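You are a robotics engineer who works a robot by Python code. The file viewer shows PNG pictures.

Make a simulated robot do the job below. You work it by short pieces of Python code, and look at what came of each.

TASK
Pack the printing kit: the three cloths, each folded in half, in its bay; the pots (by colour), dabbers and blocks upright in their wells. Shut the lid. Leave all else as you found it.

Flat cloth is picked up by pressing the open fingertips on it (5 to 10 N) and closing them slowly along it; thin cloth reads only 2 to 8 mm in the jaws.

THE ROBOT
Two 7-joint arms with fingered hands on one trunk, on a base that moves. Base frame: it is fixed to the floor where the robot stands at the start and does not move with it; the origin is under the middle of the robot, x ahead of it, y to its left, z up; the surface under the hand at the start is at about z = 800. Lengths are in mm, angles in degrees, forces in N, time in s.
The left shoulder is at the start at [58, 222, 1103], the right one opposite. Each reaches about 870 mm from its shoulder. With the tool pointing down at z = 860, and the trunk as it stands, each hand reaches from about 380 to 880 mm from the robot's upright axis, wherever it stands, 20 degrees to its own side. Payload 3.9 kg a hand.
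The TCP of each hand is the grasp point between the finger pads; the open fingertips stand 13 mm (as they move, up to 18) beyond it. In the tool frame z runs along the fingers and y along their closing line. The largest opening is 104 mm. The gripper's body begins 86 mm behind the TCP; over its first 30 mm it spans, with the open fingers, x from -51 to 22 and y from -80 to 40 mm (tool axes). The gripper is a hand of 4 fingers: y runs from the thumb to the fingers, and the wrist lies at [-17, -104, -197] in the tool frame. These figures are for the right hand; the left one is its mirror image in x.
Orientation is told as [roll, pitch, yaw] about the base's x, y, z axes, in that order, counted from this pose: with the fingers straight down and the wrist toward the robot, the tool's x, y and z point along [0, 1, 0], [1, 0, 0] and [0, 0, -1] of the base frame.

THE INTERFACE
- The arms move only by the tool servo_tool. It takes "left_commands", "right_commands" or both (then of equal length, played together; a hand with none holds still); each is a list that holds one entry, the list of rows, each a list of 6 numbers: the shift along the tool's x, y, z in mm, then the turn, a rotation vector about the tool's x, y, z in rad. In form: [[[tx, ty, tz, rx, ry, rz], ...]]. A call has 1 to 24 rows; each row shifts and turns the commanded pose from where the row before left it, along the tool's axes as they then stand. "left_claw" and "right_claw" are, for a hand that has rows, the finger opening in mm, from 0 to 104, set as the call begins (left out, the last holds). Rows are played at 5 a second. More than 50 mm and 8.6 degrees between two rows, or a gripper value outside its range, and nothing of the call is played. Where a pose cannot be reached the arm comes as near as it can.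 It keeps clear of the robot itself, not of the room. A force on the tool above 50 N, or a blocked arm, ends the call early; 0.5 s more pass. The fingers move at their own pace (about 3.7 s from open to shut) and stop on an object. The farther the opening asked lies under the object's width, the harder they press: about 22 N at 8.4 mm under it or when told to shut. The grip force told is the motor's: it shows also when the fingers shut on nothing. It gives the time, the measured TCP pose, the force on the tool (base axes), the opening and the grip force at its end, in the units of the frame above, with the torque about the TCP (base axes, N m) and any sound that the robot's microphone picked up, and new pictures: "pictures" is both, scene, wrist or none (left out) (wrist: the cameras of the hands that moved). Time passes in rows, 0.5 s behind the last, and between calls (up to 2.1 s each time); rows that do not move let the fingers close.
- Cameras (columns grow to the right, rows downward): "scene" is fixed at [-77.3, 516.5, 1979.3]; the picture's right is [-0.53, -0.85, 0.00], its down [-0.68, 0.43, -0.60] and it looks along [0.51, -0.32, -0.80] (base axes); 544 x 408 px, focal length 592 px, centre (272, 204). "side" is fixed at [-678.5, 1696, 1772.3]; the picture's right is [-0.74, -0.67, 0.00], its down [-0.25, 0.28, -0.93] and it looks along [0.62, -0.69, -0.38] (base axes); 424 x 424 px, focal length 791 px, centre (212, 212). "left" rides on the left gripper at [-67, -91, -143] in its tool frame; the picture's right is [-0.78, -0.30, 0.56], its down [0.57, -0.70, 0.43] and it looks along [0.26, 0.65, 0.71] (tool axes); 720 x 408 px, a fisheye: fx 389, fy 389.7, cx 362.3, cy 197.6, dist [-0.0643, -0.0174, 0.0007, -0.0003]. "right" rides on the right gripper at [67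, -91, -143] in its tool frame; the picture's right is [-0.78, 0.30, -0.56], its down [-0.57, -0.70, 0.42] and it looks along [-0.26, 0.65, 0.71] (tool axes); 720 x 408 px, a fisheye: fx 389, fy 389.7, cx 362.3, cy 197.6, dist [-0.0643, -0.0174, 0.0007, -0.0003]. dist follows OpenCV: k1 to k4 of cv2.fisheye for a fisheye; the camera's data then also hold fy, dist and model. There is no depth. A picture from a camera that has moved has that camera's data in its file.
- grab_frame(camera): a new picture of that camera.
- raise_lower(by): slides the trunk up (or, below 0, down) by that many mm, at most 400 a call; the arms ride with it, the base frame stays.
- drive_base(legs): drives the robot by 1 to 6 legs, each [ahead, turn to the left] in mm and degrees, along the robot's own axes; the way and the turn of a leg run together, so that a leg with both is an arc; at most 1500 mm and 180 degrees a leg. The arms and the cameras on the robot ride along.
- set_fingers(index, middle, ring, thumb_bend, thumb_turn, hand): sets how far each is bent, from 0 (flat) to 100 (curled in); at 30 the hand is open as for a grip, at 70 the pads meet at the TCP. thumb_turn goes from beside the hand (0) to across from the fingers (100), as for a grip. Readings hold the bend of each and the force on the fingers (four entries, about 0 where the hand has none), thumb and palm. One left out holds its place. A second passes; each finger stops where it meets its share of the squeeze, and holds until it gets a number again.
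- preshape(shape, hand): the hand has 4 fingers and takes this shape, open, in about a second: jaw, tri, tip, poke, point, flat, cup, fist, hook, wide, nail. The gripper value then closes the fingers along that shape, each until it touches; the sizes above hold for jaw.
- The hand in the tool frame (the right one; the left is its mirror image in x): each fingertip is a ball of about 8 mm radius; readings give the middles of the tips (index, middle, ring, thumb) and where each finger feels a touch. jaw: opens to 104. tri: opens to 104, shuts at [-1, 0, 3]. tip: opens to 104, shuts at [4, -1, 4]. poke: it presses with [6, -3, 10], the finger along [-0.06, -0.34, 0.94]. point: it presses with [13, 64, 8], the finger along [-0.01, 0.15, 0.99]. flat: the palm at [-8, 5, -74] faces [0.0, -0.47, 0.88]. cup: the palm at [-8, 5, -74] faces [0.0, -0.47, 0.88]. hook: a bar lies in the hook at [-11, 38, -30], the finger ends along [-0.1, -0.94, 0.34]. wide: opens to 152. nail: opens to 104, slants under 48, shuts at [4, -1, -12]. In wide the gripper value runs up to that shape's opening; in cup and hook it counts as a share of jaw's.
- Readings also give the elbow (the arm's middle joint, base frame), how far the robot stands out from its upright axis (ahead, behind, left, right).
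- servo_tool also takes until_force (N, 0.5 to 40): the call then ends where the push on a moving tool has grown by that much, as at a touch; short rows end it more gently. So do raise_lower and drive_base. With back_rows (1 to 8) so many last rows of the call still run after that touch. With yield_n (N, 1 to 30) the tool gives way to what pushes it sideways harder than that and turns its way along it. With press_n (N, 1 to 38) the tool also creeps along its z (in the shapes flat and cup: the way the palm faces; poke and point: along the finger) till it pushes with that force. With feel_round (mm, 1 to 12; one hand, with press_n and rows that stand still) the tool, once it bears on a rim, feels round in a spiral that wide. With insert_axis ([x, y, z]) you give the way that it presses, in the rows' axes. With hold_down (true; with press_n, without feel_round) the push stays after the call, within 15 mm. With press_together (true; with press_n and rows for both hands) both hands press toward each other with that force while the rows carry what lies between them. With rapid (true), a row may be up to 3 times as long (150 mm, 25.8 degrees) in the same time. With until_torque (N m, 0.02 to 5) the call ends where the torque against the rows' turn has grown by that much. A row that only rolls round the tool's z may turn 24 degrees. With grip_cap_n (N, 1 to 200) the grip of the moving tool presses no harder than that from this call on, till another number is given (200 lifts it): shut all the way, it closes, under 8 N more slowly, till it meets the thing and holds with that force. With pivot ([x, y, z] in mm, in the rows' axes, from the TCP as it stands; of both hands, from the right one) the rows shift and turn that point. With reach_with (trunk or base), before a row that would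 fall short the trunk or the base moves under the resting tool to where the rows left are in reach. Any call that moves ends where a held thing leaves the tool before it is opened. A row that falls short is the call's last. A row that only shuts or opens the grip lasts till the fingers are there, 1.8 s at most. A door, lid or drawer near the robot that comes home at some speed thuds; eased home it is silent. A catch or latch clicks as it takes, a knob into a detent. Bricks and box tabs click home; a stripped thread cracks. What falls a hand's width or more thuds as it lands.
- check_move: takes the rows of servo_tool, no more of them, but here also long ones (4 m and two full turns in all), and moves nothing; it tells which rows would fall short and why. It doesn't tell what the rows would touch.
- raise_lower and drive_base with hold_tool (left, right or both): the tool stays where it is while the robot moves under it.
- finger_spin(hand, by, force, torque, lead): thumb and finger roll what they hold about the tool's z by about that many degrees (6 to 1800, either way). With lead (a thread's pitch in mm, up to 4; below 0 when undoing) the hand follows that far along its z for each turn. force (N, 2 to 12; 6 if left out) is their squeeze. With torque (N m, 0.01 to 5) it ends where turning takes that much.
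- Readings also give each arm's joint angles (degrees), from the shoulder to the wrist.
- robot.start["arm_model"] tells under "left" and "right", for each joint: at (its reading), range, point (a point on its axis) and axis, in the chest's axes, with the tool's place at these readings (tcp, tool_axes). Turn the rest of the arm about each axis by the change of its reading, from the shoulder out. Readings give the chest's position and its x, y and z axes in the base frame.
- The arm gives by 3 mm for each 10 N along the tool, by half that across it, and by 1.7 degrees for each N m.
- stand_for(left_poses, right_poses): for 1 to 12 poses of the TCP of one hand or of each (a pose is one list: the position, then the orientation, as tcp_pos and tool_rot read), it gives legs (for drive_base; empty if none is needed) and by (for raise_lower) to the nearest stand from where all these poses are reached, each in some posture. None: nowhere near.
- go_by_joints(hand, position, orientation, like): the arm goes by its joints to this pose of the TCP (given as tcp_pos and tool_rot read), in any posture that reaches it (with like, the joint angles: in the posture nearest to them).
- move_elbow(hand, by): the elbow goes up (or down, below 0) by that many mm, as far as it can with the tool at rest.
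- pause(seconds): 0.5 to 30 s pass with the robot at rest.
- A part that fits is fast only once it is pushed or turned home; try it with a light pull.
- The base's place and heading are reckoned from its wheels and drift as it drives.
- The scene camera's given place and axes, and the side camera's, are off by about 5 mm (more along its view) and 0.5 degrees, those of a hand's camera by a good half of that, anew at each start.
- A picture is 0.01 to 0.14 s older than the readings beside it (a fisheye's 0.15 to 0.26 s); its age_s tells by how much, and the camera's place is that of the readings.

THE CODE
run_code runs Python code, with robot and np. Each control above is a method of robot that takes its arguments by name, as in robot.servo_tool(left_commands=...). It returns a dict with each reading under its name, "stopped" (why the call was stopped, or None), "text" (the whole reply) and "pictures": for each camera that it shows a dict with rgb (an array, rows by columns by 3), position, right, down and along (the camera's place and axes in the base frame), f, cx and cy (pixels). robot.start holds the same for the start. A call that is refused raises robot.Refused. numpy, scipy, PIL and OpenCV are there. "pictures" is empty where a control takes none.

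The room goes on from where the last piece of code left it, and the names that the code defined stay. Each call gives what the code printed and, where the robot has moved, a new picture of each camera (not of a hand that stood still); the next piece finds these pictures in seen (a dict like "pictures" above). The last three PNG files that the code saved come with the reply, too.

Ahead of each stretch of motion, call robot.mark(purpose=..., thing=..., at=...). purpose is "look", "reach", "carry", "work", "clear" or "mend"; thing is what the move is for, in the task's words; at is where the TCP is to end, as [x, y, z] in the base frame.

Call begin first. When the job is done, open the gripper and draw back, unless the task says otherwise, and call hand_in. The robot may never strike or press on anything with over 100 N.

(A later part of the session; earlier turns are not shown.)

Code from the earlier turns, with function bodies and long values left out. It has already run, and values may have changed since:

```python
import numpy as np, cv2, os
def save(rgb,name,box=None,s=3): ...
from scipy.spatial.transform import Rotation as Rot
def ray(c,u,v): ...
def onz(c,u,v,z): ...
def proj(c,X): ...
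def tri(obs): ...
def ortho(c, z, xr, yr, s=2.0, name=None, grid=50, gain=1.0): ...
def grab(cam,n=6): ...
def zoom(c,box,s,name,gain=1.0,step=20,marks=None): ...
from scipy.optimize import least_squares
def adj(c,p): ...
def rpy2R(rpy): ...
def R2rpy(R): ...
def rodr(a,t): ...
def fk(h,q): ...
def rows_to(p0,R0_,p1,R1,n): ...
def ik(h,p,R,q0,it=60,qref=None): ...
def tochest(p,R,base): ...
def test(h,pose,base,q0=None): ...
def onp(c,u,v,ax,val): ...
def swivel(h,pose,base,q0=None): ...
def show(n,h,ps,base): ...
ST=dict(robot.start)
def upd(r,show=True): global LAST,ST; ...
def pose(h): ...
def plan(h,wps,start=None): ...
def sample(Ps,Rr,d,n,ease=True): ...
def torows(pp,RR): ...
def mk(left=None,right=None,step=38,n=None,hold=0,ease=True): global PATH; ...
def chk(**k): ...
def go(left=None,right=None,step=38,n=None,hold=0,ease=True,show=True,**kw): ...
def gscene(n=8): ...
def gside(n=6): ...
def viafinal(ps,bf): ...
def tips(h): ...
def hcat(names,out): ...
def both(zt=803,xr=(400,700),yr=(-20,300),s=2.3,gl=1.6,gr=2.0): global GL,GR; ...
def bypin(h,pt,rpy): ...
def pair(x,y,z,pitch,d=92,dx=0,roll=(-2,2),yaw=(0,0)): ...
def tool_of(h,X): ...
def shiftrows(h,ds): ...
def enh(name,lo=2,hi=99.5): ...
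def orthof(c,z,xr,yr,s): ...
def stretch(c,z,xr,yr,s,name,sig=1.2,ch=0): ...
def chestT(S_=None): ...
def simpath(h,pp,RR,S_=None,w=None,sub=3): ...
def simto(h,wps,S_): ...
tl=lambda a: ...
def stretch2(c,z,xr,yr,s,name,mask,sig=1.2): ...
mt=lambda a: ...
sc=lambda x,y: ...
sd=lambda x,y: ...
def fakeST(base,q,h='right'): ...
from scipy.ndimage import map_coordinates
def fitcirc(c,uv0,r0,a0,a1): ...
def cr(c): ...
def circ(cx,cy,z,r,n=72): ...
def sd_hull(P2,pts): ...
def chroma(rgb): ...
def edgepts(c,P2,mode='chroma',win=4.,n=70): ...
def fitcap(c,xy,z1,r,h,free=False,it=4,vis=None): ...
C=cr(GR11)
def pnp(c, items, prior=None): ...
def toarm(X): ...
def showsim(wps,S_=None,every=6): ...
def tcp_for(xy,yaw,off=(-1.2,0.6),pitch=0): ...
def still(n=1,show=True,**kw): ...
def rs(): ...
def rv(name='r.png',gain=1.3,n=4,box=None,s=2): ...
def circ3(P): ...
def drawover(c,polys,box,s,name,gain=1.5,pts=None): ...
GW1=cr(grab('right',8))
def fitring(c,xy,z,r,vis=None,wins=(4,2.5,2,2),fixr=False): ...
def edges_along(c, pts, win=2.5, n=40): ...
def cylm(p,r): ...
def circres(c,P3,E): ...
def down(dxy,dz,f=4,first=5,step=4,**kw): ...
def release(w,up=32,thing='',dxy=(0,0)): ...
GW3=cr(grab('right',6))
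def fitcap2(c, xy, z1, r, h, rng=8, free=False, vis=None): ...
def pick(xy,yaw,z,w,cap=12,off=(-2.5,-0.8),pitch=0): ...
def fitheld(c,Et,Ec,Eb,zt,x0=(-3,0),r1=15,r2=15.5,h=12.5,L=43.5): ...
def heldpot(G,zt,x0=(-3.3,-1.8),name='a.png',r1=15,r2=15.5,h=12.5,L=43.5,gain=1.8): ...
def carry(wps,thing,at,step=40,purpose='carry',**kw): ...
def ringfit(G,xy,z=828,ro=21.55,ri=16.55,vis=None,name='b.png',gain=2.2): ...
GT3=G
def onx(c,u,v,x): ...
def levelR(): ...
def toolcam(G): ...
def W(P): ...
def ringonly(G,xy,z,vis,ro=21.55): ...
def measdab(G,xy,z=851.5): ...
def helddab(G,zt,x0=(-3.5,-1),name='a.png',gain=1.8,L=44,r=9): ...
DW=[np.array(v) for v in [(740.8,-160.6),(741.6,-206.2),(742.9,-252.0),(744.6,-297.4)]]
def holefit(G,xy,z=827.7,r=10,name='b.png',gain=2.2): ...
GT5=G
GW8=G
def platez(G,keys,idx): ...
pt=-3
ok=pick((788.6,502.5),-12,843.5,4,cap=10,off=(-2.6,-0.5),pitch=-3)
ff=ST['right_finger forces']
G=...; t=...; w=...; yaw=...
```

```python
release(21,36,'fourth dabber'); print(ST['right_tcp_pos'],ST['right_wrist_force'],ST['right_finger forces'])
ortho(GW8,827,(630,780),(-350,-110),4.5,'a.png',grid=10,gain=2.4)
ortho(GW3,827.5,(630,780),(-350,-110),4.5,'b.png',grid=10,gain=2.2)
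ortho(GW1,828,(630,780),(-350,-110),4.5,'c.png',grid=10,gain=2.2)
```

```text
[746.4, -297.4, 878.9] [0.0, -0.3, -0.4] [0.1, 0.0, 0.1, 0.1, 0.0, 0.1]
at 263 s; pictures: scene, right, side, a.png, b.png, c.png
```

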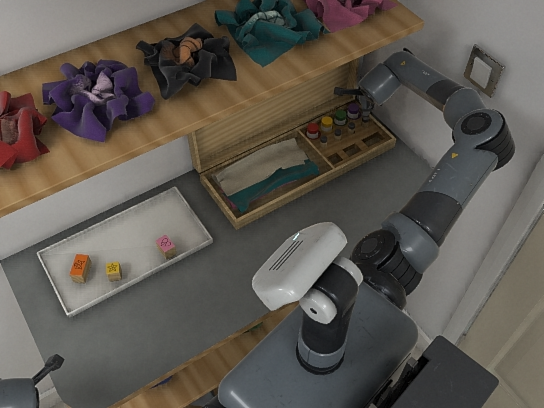

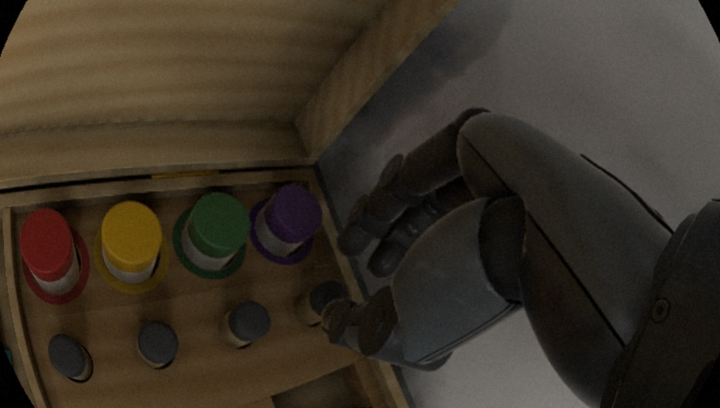

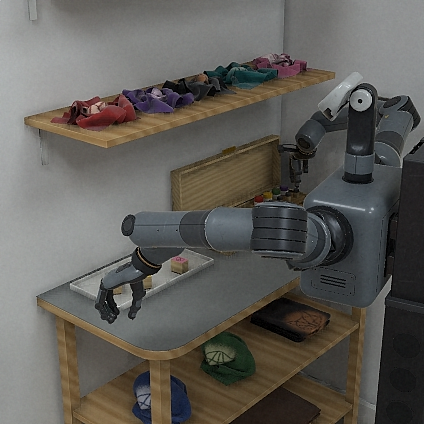

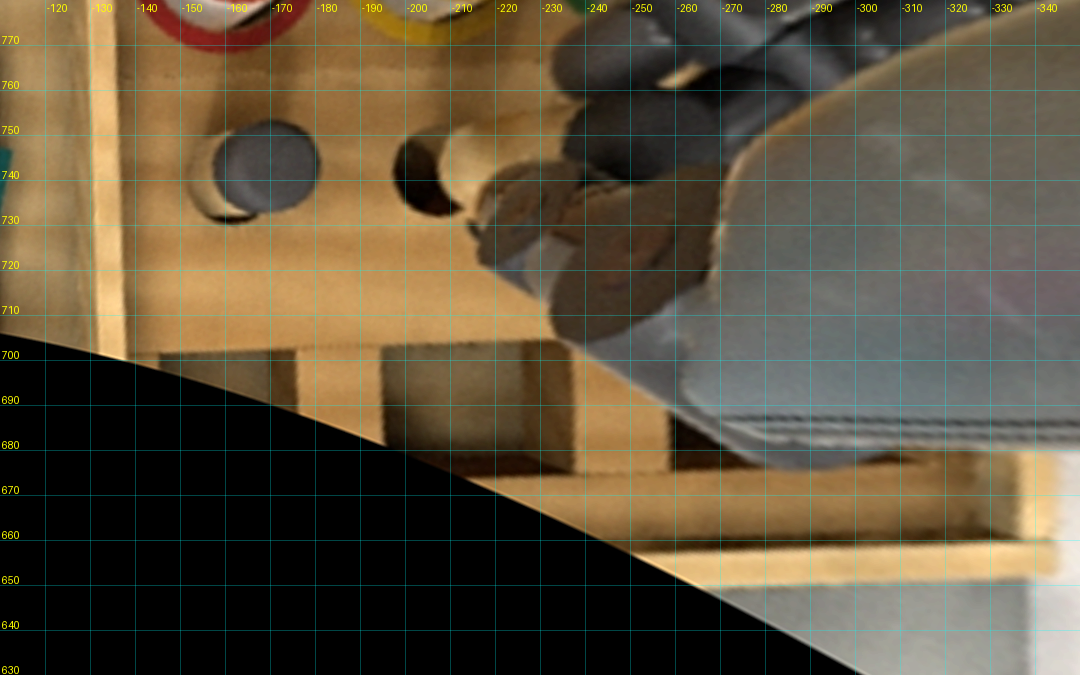

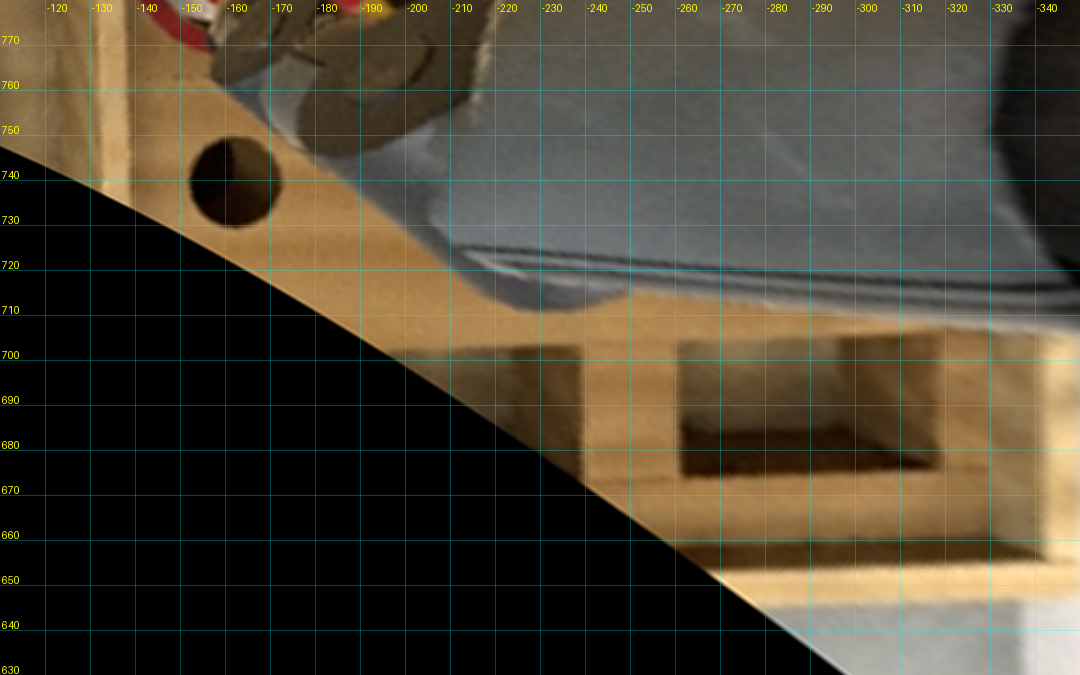

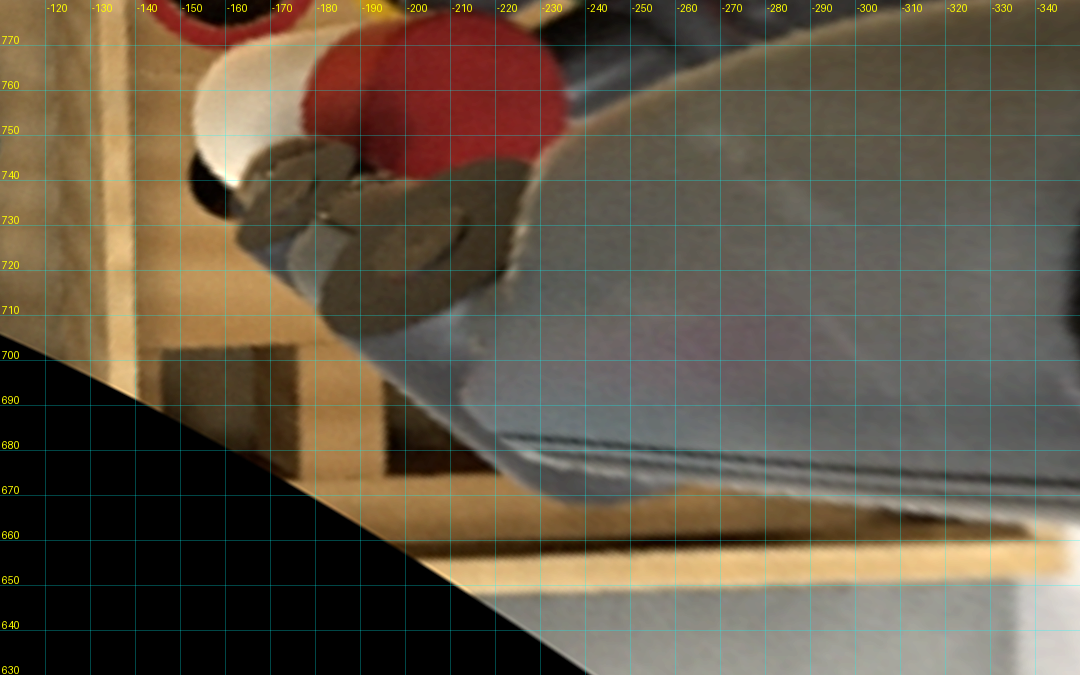

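```python
BW={'yellow':np.array([687.7,-160.8]),'pink':np.array([689.1,-216.2]),'orange':np.array([691.5,-286.8])}
for k,xy in BW.items():
    for yaw,pt in ((2,0),(2,8),(2,-8),(-88,0)):
        wps=[[*xy,885,0,pt,yaw],[*xy,840,0,pt,yaw]]
        r=robot.check_move(**mk(right=wps,step=45)); t_=[l for l in r['text'].split('\n') if 'fingertips' not in l]
        o=simpath('right',*PATH['right']); q,ep,er,pts,we=o[-1]
        print(k,yaw,pt,np.round(q),round(ep,1),'elb',np.round(pts[3]),'fe',np.round(we),' '.join(t_)[:260])
ortho(GT3,844,(620,780),(400,560),6,'a.png',grid=10,gain=1.3)
ortho(C,844,(620,740),(280,400),6,'b.png',grid=10,gain=1.3)
```

```text
yellow 2 0 [  98.  123. -126.  101.  -89.   28. -169.] 10.3 elb [ 277. -212. 1184.] fe [ 589. -219. 1043.] right hand would fall short: row 7 (row 7: joint 7 at its end (1 is at the shoulder); short by 4.0 mm and 6.0 degrees; another posture of the arm reaches the last pose; with reach_with the robot looks for a place from which the rows are in reach)
yellow 2 8 [ 116.  121. -140.   96.  -89.   40. -170.] 12.7 elb [ 294. -211. 1174.] fe [ 615. -214. 1055.] right hand would fall short: row 7 (row 7: joint 7 at its end (1 is at the shoulder); short by 4.0 mm and 7.0 degrees; another posture of the arm reaches the last pose; with reach_with the robot looks for a place from which the rows are in reach)
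yellow 2 -8 [  82.  124. -116.  104.  -89.   14. -167.] 7.9 elb [ 268. -209. 1198.] fe [ 565. -224. 1029.] right hand would fall short: row 7 (row 7: joint 7 at its end (1 is at the shoulder); short by 3.0 mm and 5.0 degrees; another posture of the arm reaches the last pose; with reach_with the robot looks for a place from which the rows are in reach)
yellow -88 0 [  55.  101.  -70.   95. -112.   87.  -65.] 0.1 elb [ 379. -189. 1167.] fe [ 695. -100. 1070.] every row is in reach
pink 2 0 [ 108.  125. -136.   97.  -93.   28. -169.] 32.5 elb [ 271. -214. 1170.] fe [ 584. -242. 1035.] right hand would fall short: row 6, 7 (row 6: joint 7 at its end (1 is at the shoulder); short by 8.0 mm and 7.0 degrees; another posture of the arm reaches the last pose; with reach_with the robot looks for a place from which the rows are in reach)
pink 2 8 [ 119.  122. -143.   92.  -92.   40. -170.] 26.5 elb [ 288. -213. 1167.] fe [ 610. -241. 1053.] right hand would fall short: row 6, 7 (row 6: joint 7 at its end (1 is at the shoulder); short by 8.0 mm and 7.0 degrees; another posture of the arm reaches the last pose; with reach_with the robot looks for a place from which the rows are in reach)
pink 2 -8 [  75.  123. -113.  101.  -87.   10. -168.] 31.8 elb [ 276. -207. 1202.] fe [ 561. -247. 1018.] right hand would fall short: row 7 (row 7: joint 1, 7 at its end (1 is at the shoulder); short by 2.0 mm and 9.0 degrees; another posture of the arm reaches the last pose; with reach_with the robot looks for a place from which the rows are in reach)
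pink -88 0 [  53.  104.  -72.   89. -111.   80.  -71.] 0.1 elb [ 366. -194. 1175.] fe [ 690. -158. 1072.] every row is in reach
orange 2 0 [  87.  120. -123.   92.  -87.   20. -170.] 59.2 elb [ 289. -209. 1192.] fe [ 581. -272. 1024.] right hand would fall short: row 5, 6, 7 (row 5: joint 7 at its end (1 is at the shoulder); short by 7.0 mm and 7.0 degrees; another posture of the arm reaches the last pose; with reach_with the robot looks for a place from which the rows are in reach)
orange 2 8 [  93.  118. -125.   89.  -87.   31. -170.] 57.3 elb [ 301. -208. 1190.] fe [ 603. -268. 1041.] right hand would fall short: row 5, 6, 7, 9 (row 5: joint 7 at its end (1 is at the shoulder); short by 7.0 mm and 7.0 degrees; another posture of the arm reaches the last pose; with reach_with the robot looks for a place from which the rows are in reach)
orange 2 -8 [  81.  121. -122.   94.  -86.    8. -170.] 57.9 elb [ 280. -209. 1195.] fe [ 557. -279. 1006.] right hand would fall short: row 5, 6, 7 (row 5: joint 7 at its end (1 is at the shoulder); short by 7.0 mm and 7.0 degrees; another posture of the arm reaches the last pose; with reach_with the robot looks for a place from which the rows are in reach)
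orange -88 0 [  51.  105.  -74.   80. -108.   73.  -81.] 0.1 elb [ 359. -196. 1177.] fe [ 683. -231. 1073.] every row is in reach
at 263 s; pictures: scene, side, a.png, b.png
```

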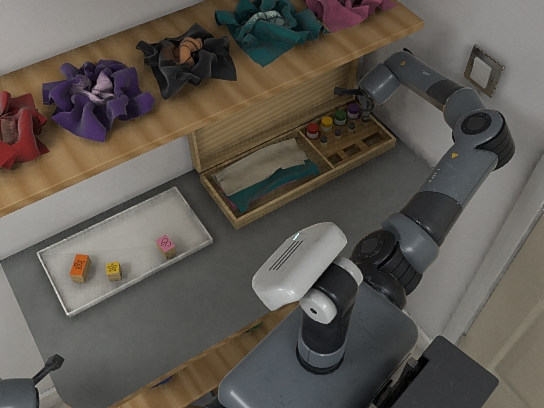

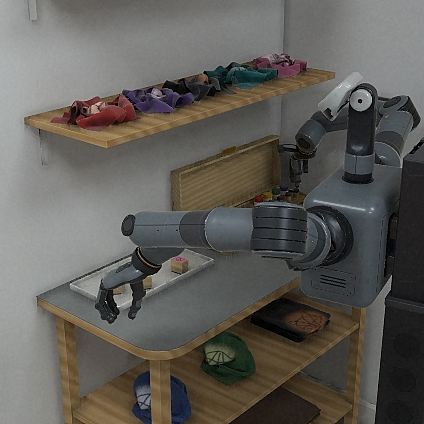

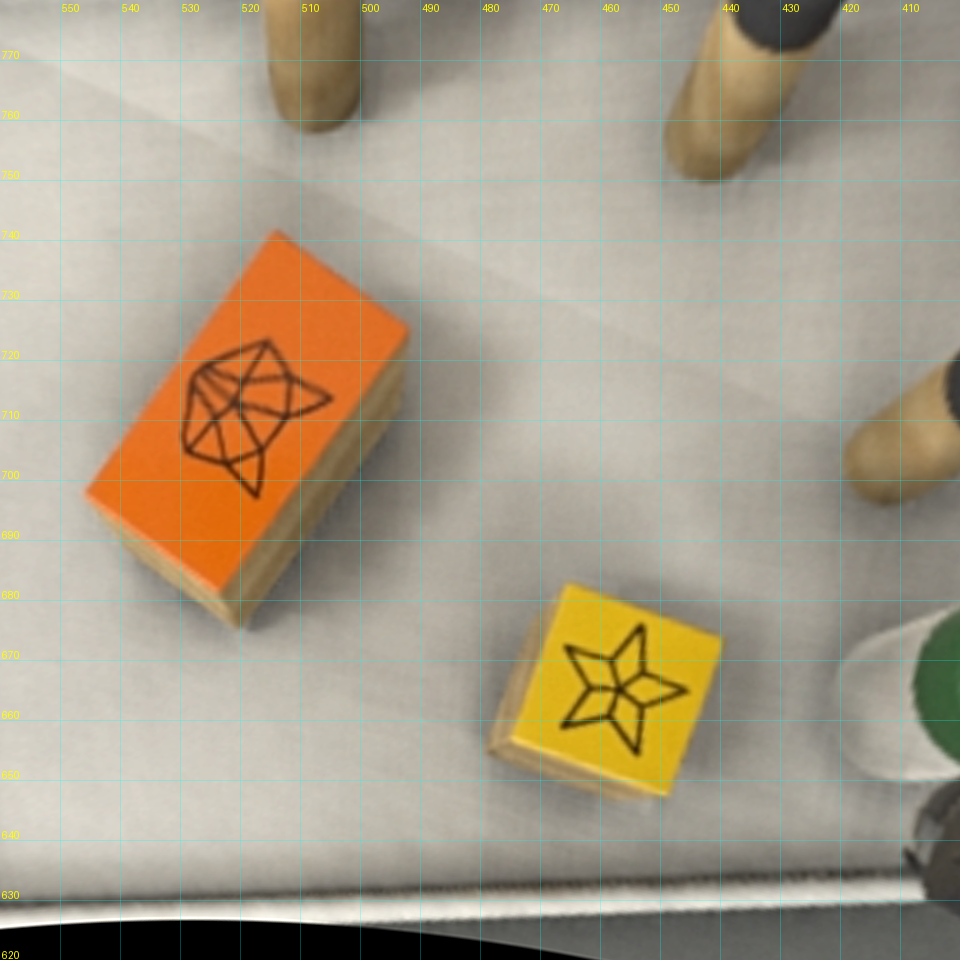

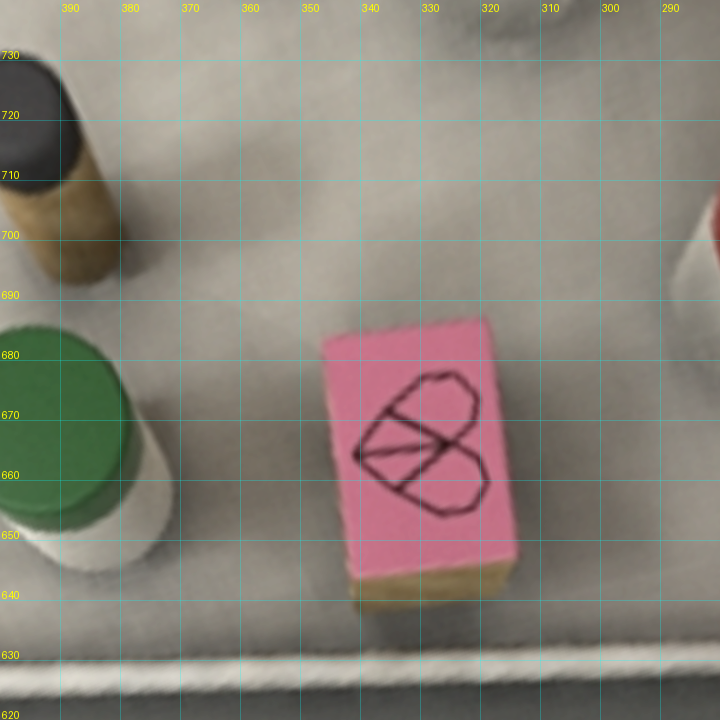

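```python
BL={'yellow':dict(xy=(665.3,457.2),a=-19.6,L=27.8),'pink':dict(xy=(664.5,329.5),a=7.2,L=40.2),'orange':dict(xy=(711.6,518.8),a=-35.9,L=54.3)}
BWD=27.8
def rect(x,y,z,a,L,Wd):
    R=rpy2R([0,0,a]); return np.array([np.array([x,y,z])+R@np.array([sx*Wd/2,sy*L/2,0]) for sx,sy in((1,-1),(1,1),(-1,1),(-1,-1))])
def segpts(c,A,B,win,t0=.08,t1=.92):
    n=max(5,int(np.linalg.norm(proj(c,A)-proj(c,B))*(t1-t0)/2)); t=np.linspace(t0,t1,n)
    Q=proj(c,A+np.outer(t,B-A)); T=np.gradient(Q,axis=0); T/=np.linalg.norm(T,axis=1)[:,None]; N=np.c_[T[:,1],-T[:,0]]
    g=np.asarray(c['rgb'],float); rr=np.arange(-win,win+.01,.2); out=[]
    for q,nn,tt in zip(Q,N,T):
        pr=0
        for o_ in(-1,0,1):
            xy=q+o_*tt+np.outer(rr,nn); pr=pr+np.stack([map_coordinates(g[...,i],[xy[:,1],xy[:,0]],order=1,mode='nearest') for i in range(3)],1)/3
        pr=cv2.GaussianBlur(pr,(1,0),sigmaX=.01,sigmaY=2.5); d=np.linalg.norm(np.gradient(pr,axis=0),axis=1); i=np.argmax(d)
        if 1<i<len(rr)-2 and 2<q[0]<717 and 2<q[1]<405:
            m=slice(max(0,i-4),i+5); w=np.maximum(d[m]-.6*d[i],0); out.append(q+nn*(rr[m]@w/w.sum()))
    return np.array(out).reshape(-1,2)
def segres(c,A,B,E):
    if not len(E): return np.zeros(0)
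    Q=proj(c,A+np.outer(np.linspace(-.1,1.1,25),B-A)); T=np.gradient(Q,axis=0); T/=np.linalg.norm(T,axis=1)[:,None]
    i=np.argmin(np.linalg.norm(E[:,None]-Q[None],axis=2),1); D=E-Q[i]; return D[:,0]*T[i,1]-D[:,1]*T[i,0]
def fitsegs(c,model,p0,wins=(5,3,2,2),vis=None,name=None,box=(240,200,440,380),s=5,gain=1.6,prior=None):
    # model(p) -> list of (A,B[,t0,t1])
    p=np.array(p0,float)
    for k_,win in enumerate(wins):
        Es=[segpts(c,m[0],m[1],win,*m[2:]) for m in model(p)]
        if vis is not None: Es=[E[vis(E)] if len(E) else E for E in Es]
        f=lambda p:np.concatenate([segres(c,m[0],m[1],E) for m,E in zip(model(p),Es)]+([prior(p)] if prior else []))
        so=least_squares(f,p,loss='cauchy',f_scale=1.5 if k_==0 else .5); p=so.x
    if name: drawover(c,[m[0]+np.outer(np.linspace(0,1,14),m[1]-m[0]) for m in model(p)],box,s,name,gain=gain,pts=np.vstack(Es))
    return p,float(np.median(np.abs(so.fun))),[len(E) for E in Es]
def topmodel(z,L=None,Wd=None):
    def m(p):
        P=rect(p[0],p[1],z,p[2],L or p[3],Wd or p[4]); return [(P[i],P[(i+1)%4]) for i in range(4)]
    return m
for nm,g_ in (('GT3',GT3),('C',C),('GT5',GT5)):
    for k,b in BL.items():
        if (nm,k) in (('GT3','yellow'),('GT3','orange'),('C','pink'),('GT5','orange')):
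            for z in (842,844,846):
                u,v=proj(g_,np.r_[b['xy'],844]); xy=onz(g_,u,v,z)[:2]
                p,e,n=fitsegs(g_,topmodel(z),[*xy,b['a'],b['L'],BWD]); print(nm,k,z,np.round(p,1),round(e,2))
b=BL['yellow']; yaw=b['a']; t=tcp_for(b['xy'],yaw,(-2.0,-0.5))
carry([[735,-240,895,0,-2,-43],[700,100,898,0,-1,-33],[670,408,885,0,0,yaw-1.5],[*t,868,0,0,yaw]],'yellow block',[*t,840],purpose='reach',right_claw=42,step=42,hold=2)
G=rv(gain=1.4,box=(200,180,480,408),s=4,n=8)
```

```text
GT3 yellow 842 [665.2 456.6 -20.1  28.5  28.3] 0.06
GT3 yellow 844 [664.9 457.1 -20.1  28.2  28. ] 0.06
GT3 yellow 846 [664.6 457.7 -20.1  27.9  27.7] 0.07
GT3 orange 842 [712.5 518.8 -35.9  54.7  28.3] 0.03
GT3 orange 844 [711.7 518.6 -35.9  54.   28. ] 0.03
GT3 orange 846 [710.9 518.5 -35.9  53.4  27.7] 0.03
C pink 842 [665.7 330.1   7.4  40.8  28.4] 0.14
C pink 844 [665.1 330.2   7.4  40.4  28.1] 0.13
C pink 846 [664.4 330.2   7.4  40.   27.9] 0.14
GT5 orange 842 [711.6 520.2 -36.2  54.3  28.1] 0.03
GT5 orange 844 [711.3 520.  -36.2  53.7  27.7] 0.03
GT5 orange 846 [711.1 519.8 -36.2  53.   27.4] 0.04
check: ['every row is in reach']
elbow min y -199 max z 1208 max x 547 fe max z 1131 q end [  83.   23.  -69.   76. -132.   99.  -81.]
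t 267.0 tcp [667.9, 459.1, 868.9] [0.1, 0.2, -19.8] F [0.1, 0.0, -0.2] T [0.0, -0.02, 0.01] w 41.1 gf 0.1 
  ff [0.0, 0.0, 0.0, 0.0, 0.0, 0.0] tips [[8.6, 28.6, 3.4], [-11.1, 28.6, 4.2], [-30.3, -6.9, -53.6], [0.0, -29.2, 2.5]] 
  touch None q [82.9, 22.7, -69.1, 75.5, -132.0, 98.7, -81.0] elb [539.9, 136.2, 1095.2] stopped None
at 267 s; pictures: scene, right, side, r.png
```

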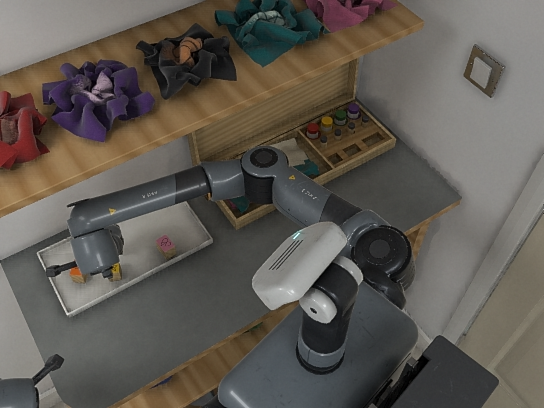

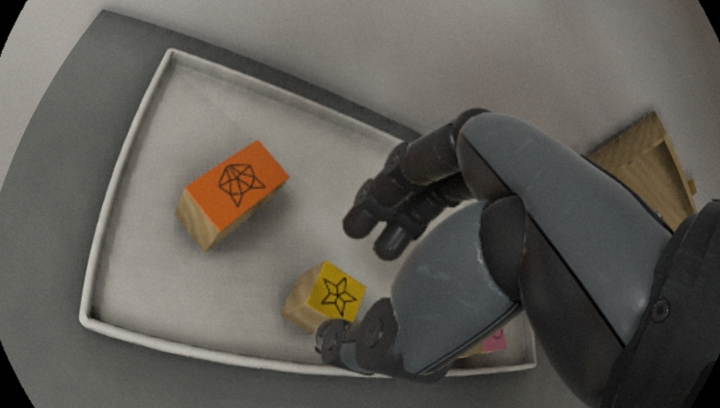

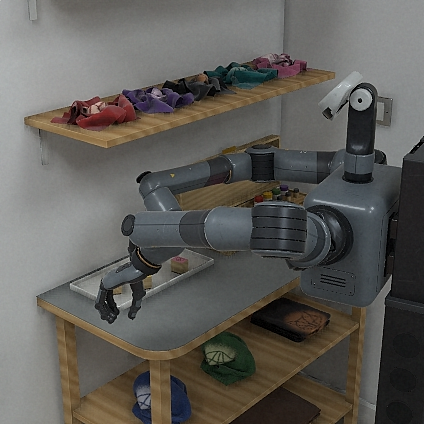

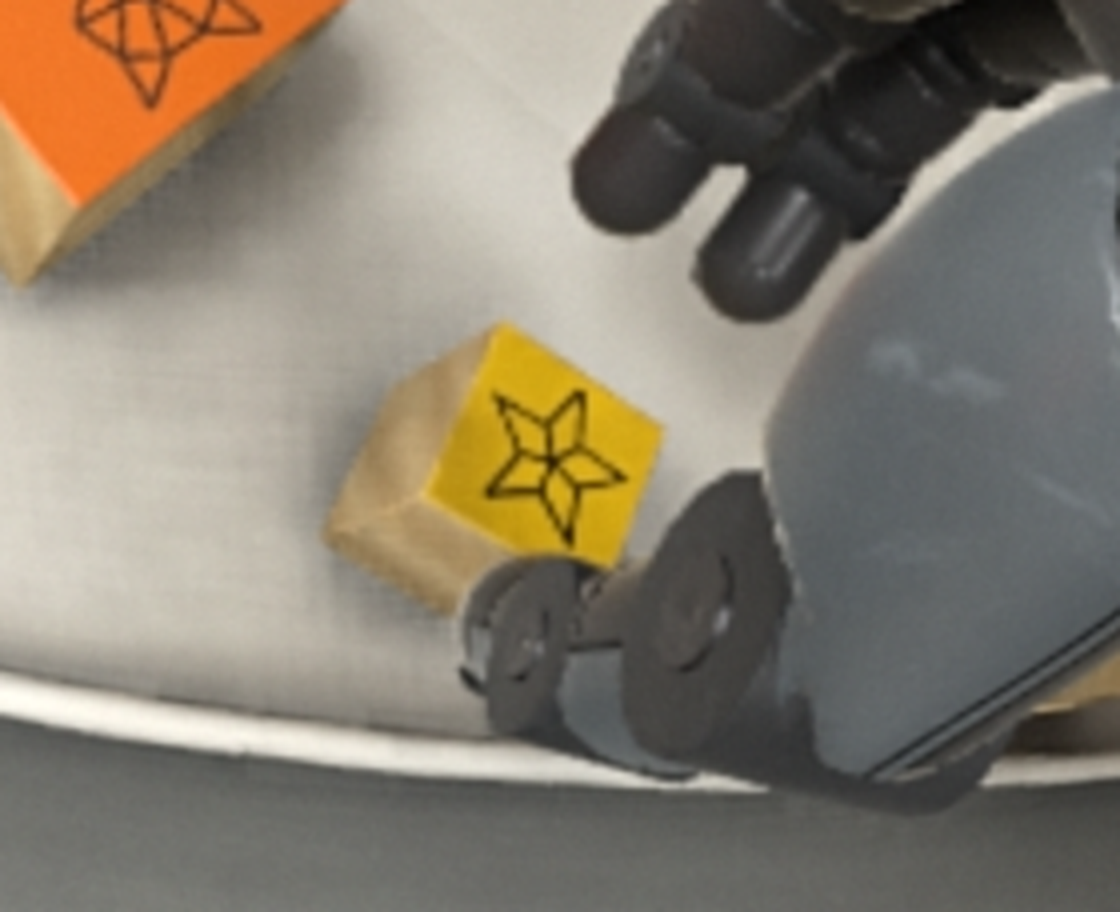

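```python
BL['yellow']['L']=28; BL['pink']['L']=40; BL['orange']['L']=54; BWD=28
def handmask(G):
    g=cv2.GaussianBlur(np.asarray(G['rgb'],np.float32),(0,0),1); mx=g.max(2); mn=g.min(2)
    return g,mx,mn
def topz(L):
    def m(p):
        P=rect(p[0],p[1],p[3],p[2],L,28); return [(P[i],P[(i+1)%4]) for i in range(4)]
    return m
def coarse(G,model,p0,rng=6):
    g=cv2.GaussianBlur(np.asarray(G['rgb'],np.float32),(0,0),1.0); gx=cv2.Sobel(g,cv2.CV_32F,1,0); gy=cv2.Sobel(g,cv2.CV_32F,0,1); best=None
    for dx in np.arange(-rng,rng+.1,1):
        for dy in np.arange(-rng,rng+.1,1):
            p=np.array(p0,float); p[:2]+=[dx,dy]; sc=[]
            for m in model(p):
                Q=proj(G,m[0]+np.outer(np.linspace(.1,.9,12),m[1]-m[0])); T=Q[-1]-Q[0]; T/=np.linalg.norm(T)
                u=np.clip(np.round(Q[:,0]).astype(int),0,719); v=np.clip(np.round(Q[:,1]).astype(int),0,407)
                sc.append(np.minimum(np.linalg.norm(gx[v,u]*T[1]-gy[v,u]*T[0],axis=1),80).mean())
            if best is None or np.mean(sc)>best[0]: best=(np.mean(sc),p)
    return best[1]
def measblock(G,k,vis=lambda E:~((E[:,1]>314)&(E[:,0]>314))&(E[:,0]<386)):
    b=BL[k]; p0=coarse(G,topz(b['L']),[*b['xy'],b['a'],843.5])
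    p,e,n=fitsegs(G,topz(b['L']),p0,wins=(3,2,2),vis=vis,name='a.png'); print(k,np.round(p,1),round(e,2),n); return p
pb=measblock(G,'yellow'); GT8=G; STT8=dict(ST)
for k in ('orange',):
    p,e,n=fitsegs(G,topz(54),coarse(G,topz(54),[*BL[k]['xy'],BL[k]['a'],843.5]),wins=(3,2,2)); print(k,np.round(p,1),round(e,2))
def botm(p):
    P=rect(pb[0],pb[1],pb[3]-p[0],pb[2],28,28); return [(P[0],P[1]),(P[3],P[0],.5,.92)]
print(fitsegs(G,botm,[32],wins=(4,3,2),name='b.png'))
```

```text
yellow [666.8 453.8 -20.2 841.4] 0.16 [20, 20, 13, 8]
orange [712.4 516.9 -36.2 844.5] 0.09
(array([35.8]), 0.35952644086838303, [17, 9])
at 267 s; pictures: a.png, b.png
```

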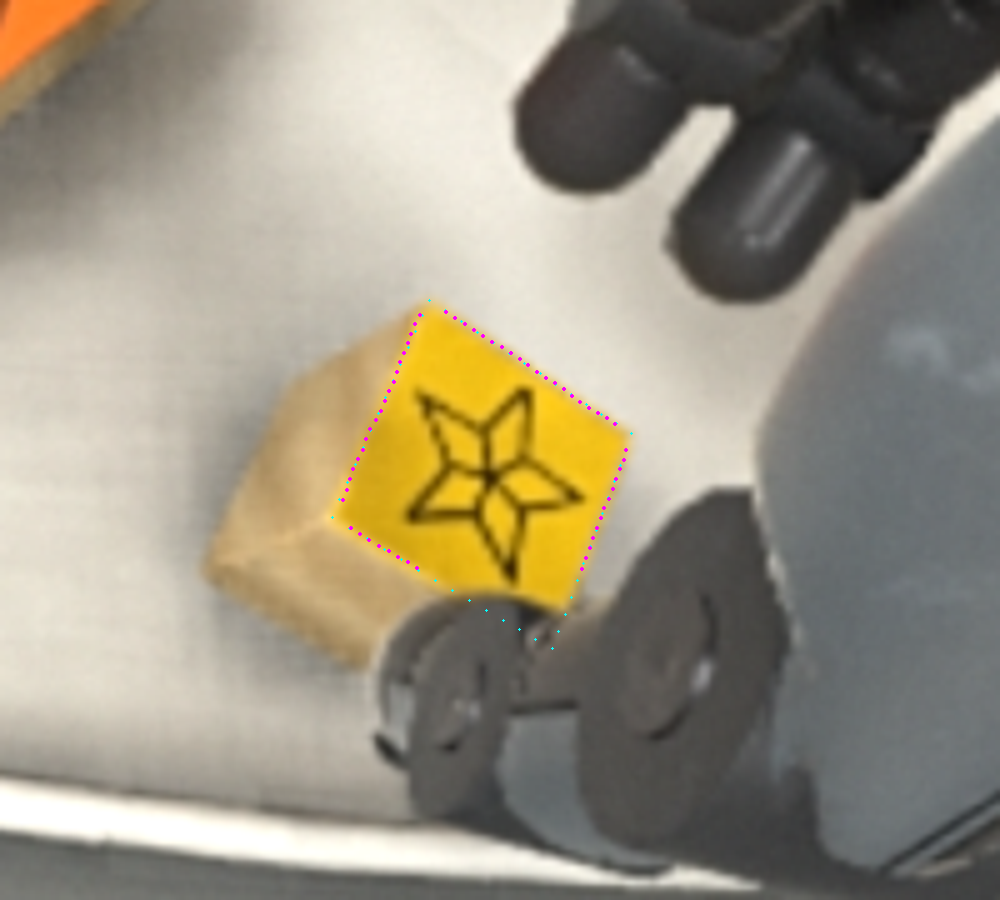

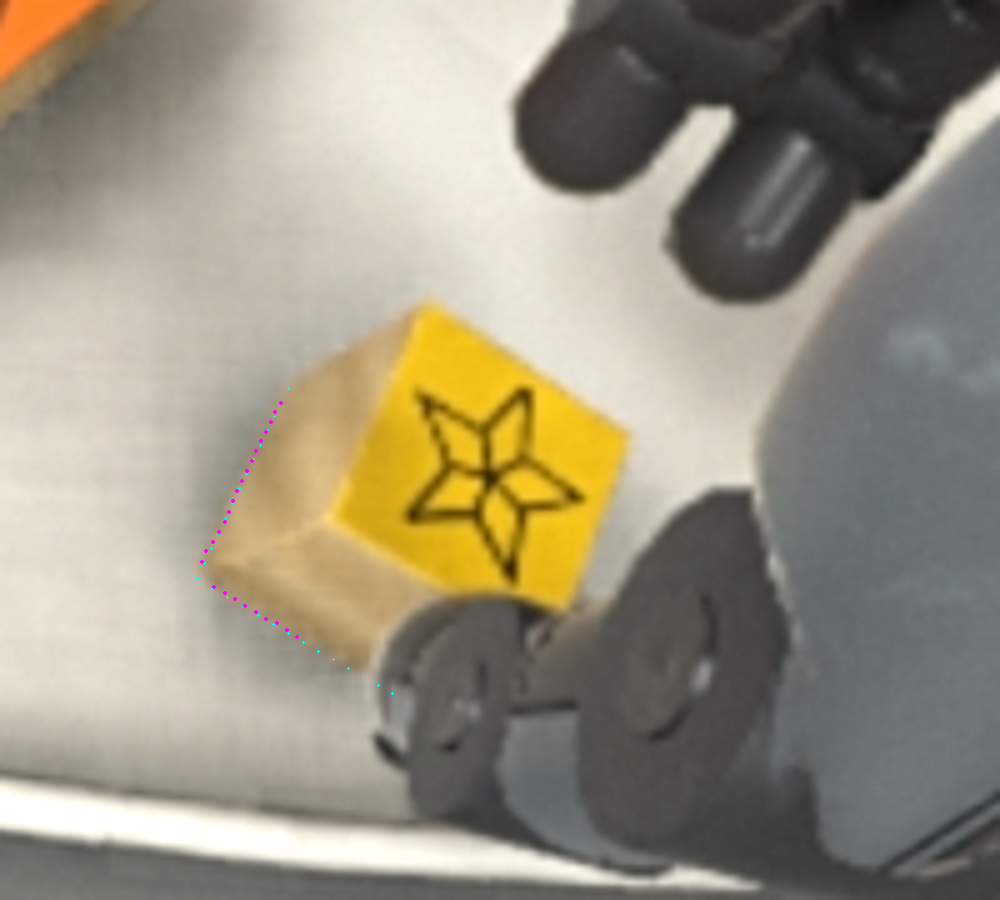

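```python
ok=pick((666.2,454.8),-20.2,839.7,15,cap=12,off=(-2.6,-0.6))
G=rv(gain=1.5,box=(260,200,440,360),s=6,n=8)
```

```text
at [667.6, 457.7, 839.7] [-0.1, -0.3, 0.1] [0.0, 0.1, 0.0, 0.0, 0.0, 0.0]
t 269.4 tcp [667.6, 457.6, 839.9] [-0.1, -0.2, -19.9] F [-0.2, -0.8, -0.1] T [0.1, -0.04, 0.07] w 25.5 gf 11.7 
  ff [4.9, 4.6, 0.1, 0.1, 9.5, 0.0] tips [[9.1, 20.2, 4.4], [-11.0, 20.6, 4.2], [-30.5, -7.7, -59.9], [-0.3, -19.7, 1.6]] 
  touch [[9.0, 15.1, 3.3], [-10.6, 14.4, 3.8], None, [-0.1, -13.3, 2.3]] q [81.0, 21.7, -71.3, 74.8, -133.6, 96.5, -79.5] elb [538.1, 137.9, 1082.9] stopped None
at 269 s; pictures: scene, right, side, r.png
```

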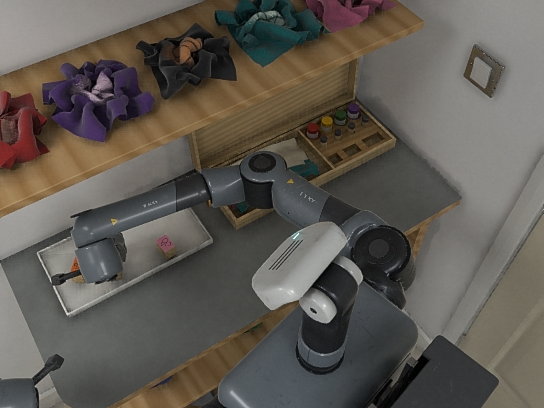

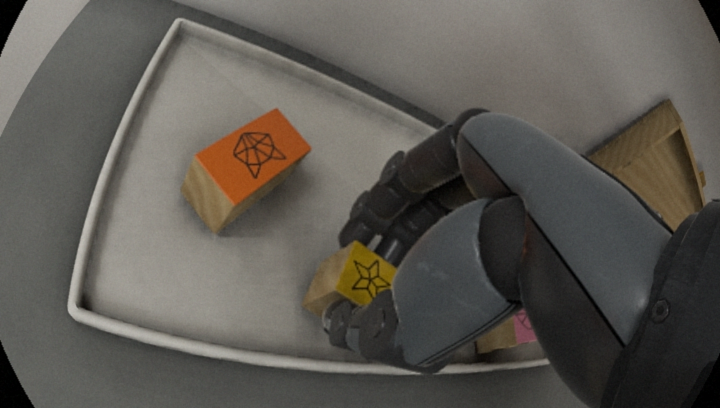

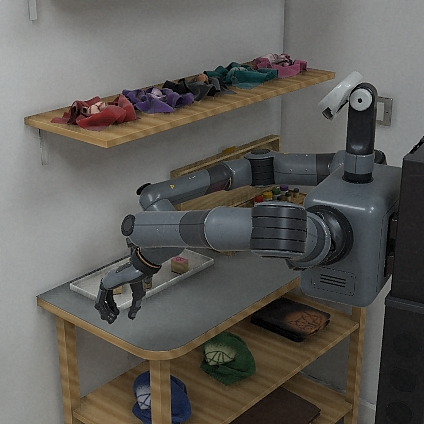

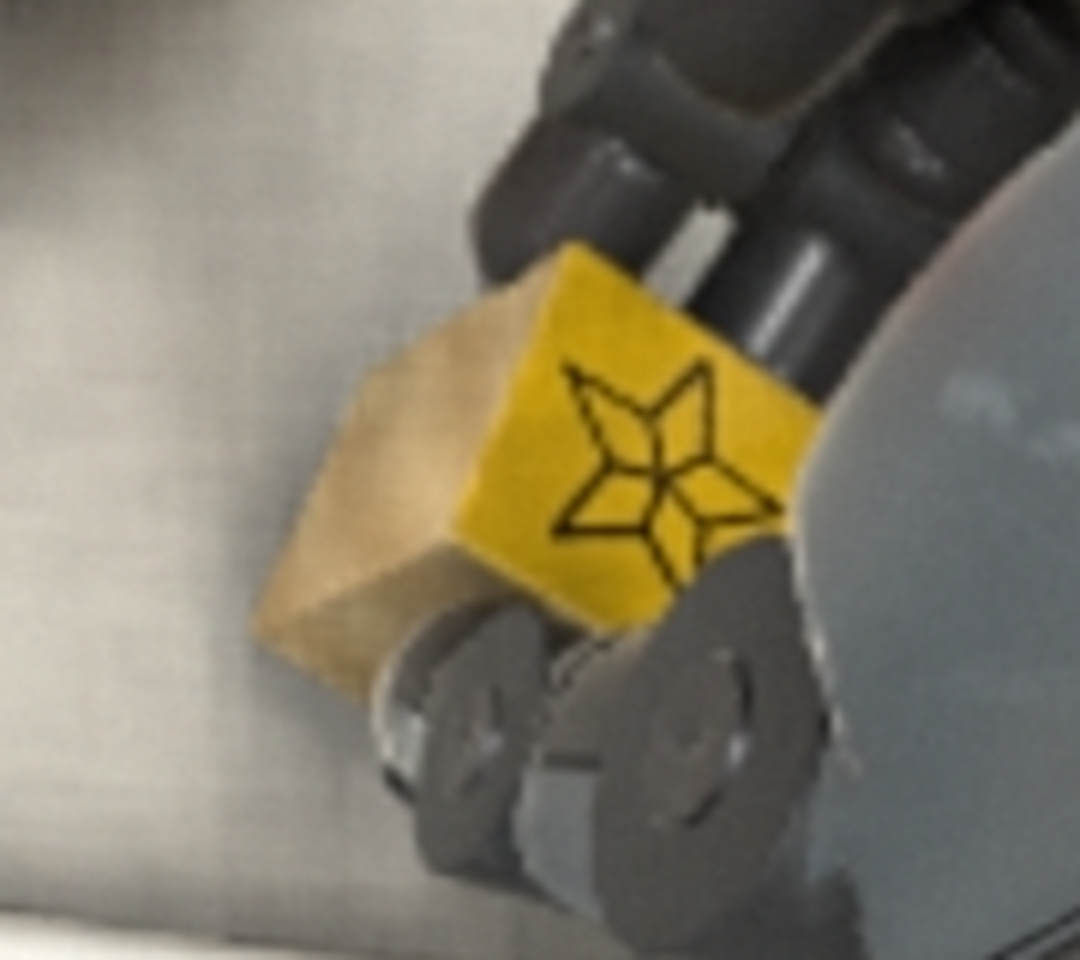

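```python
BH=35.3
def boxpts(p,L):
    # level tool frame (z down): p = x,y,zt,rz,rx,ry (deg)
    R=Rot.from_euler('zxy',[p[3],p[4],p[5]],degrees=True).as_matrix(); c0=np.array(p[:3])
    top=np.array([c0+R@np.array([sx*14,sy*L/2,0]) for sx,sy in((1,-1),(1,1),(-1,1),(-1,-1))]); return top,top+R[:,2]*BH
def heldblock(G,L,zt,p0=None,name='a.png',gain=1.8,wins=(4,2.5,2),zsig=0.7):
    c=toolcam(G)
    def m(p):
        T,B=boxpts(p,L)
        return [(T[0],T[1]),(T[1],T[2],.1,.7),(T[0],T[3],.08,.45),(T[1],B[1],.3,.92),(T[0],B[0],.08,.92),(B[0],B[1]),(B[0],B[3],.1,.4)]
    p,e,n=fitsegs(c,m,p0 if p0 is not None else [-2.6,0,zt,0,0,0],wins=wins,name=name,box=(260,190,440,370),s=5,gain=gain,prior=lambda p:np.array([(p[2]-zt)/zsig]*6))
    T,B=boxpts(p,L); print('held',np.round(p,1),'base',np.round(B.mean(0),1),round(e,2),n); return p,B
ZTH=ST['right_tcp_pos'][2]-843
hp,B=heldblock(G,28,ZTH)
heldblock(G,28,ZTH,zsig=30,name=None)
ABOX=-88.1
yaw=ABOX+hp[3]; print(yaw)
t=tcp_for(BW['yellow'],yaw,B.mean(0)[:2]); p,R=pose('right')
carry([[p[0],p[1],872,0,0,-20],[668,425,895,0,0,-23],[672,130,900,0,0,-56],[682,-115,892,0,0,yaw+4],[*t,872,0,0,yaw]],'yellow block',[*t,843],step=40,hold=2)
G=rv(gain=2.2,box=(200,150,480,408),s=4,n=10)
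```

```text
held [-4.2 -0.5 -3.2 -0.5 -1.8 -0.6] base [-4.5  0.6 32.1] 0.22 [22, 16, 10, 12, 15, 19, 7]
held [-3.5 -1.5 -4.8 -0.1 -1.9 -0.7] base [-4.  -0.3 30.5] 0.17 [22, 16, 10, 12, 15, 20, 7]
-88.58559204164143
check: ['every row is in reach']
elbow min y -190 max z 1178 max x 548 fe max z 1130 q end [  53.  102.  -64.   94. -111.   91.  -67.]
t 273.4 tcp [690.1, -161.1, 871.1] [-0.3, 0.0, -88.6] F [0.0, -0.3, -0.4] T [0.02, 0.0, 0.01] w 24.3 gf 12.5 
  ff [5.4, 4.7, 0.1, 0.0, 9.9, 0.0] tips [[9.1, 20.2, 4.4], [-11.0, 20.6, 4.2], [-30.9, -4.5, -65.3], [-0.2, -20.0, 3.4]] 
  touch [[8.2, 15.6, 4.3], [-11.2, 14.2, 3.9], None, [0.6, -14.5, 3.1]] q [65.6, 102.4, -78.6, 94.5, -110.2, 89.0, -66.6] elb [376.0, -186.9, 1182.0] stopped None
at 273 s; pictures: scene, right, side, a.png, r.png
```

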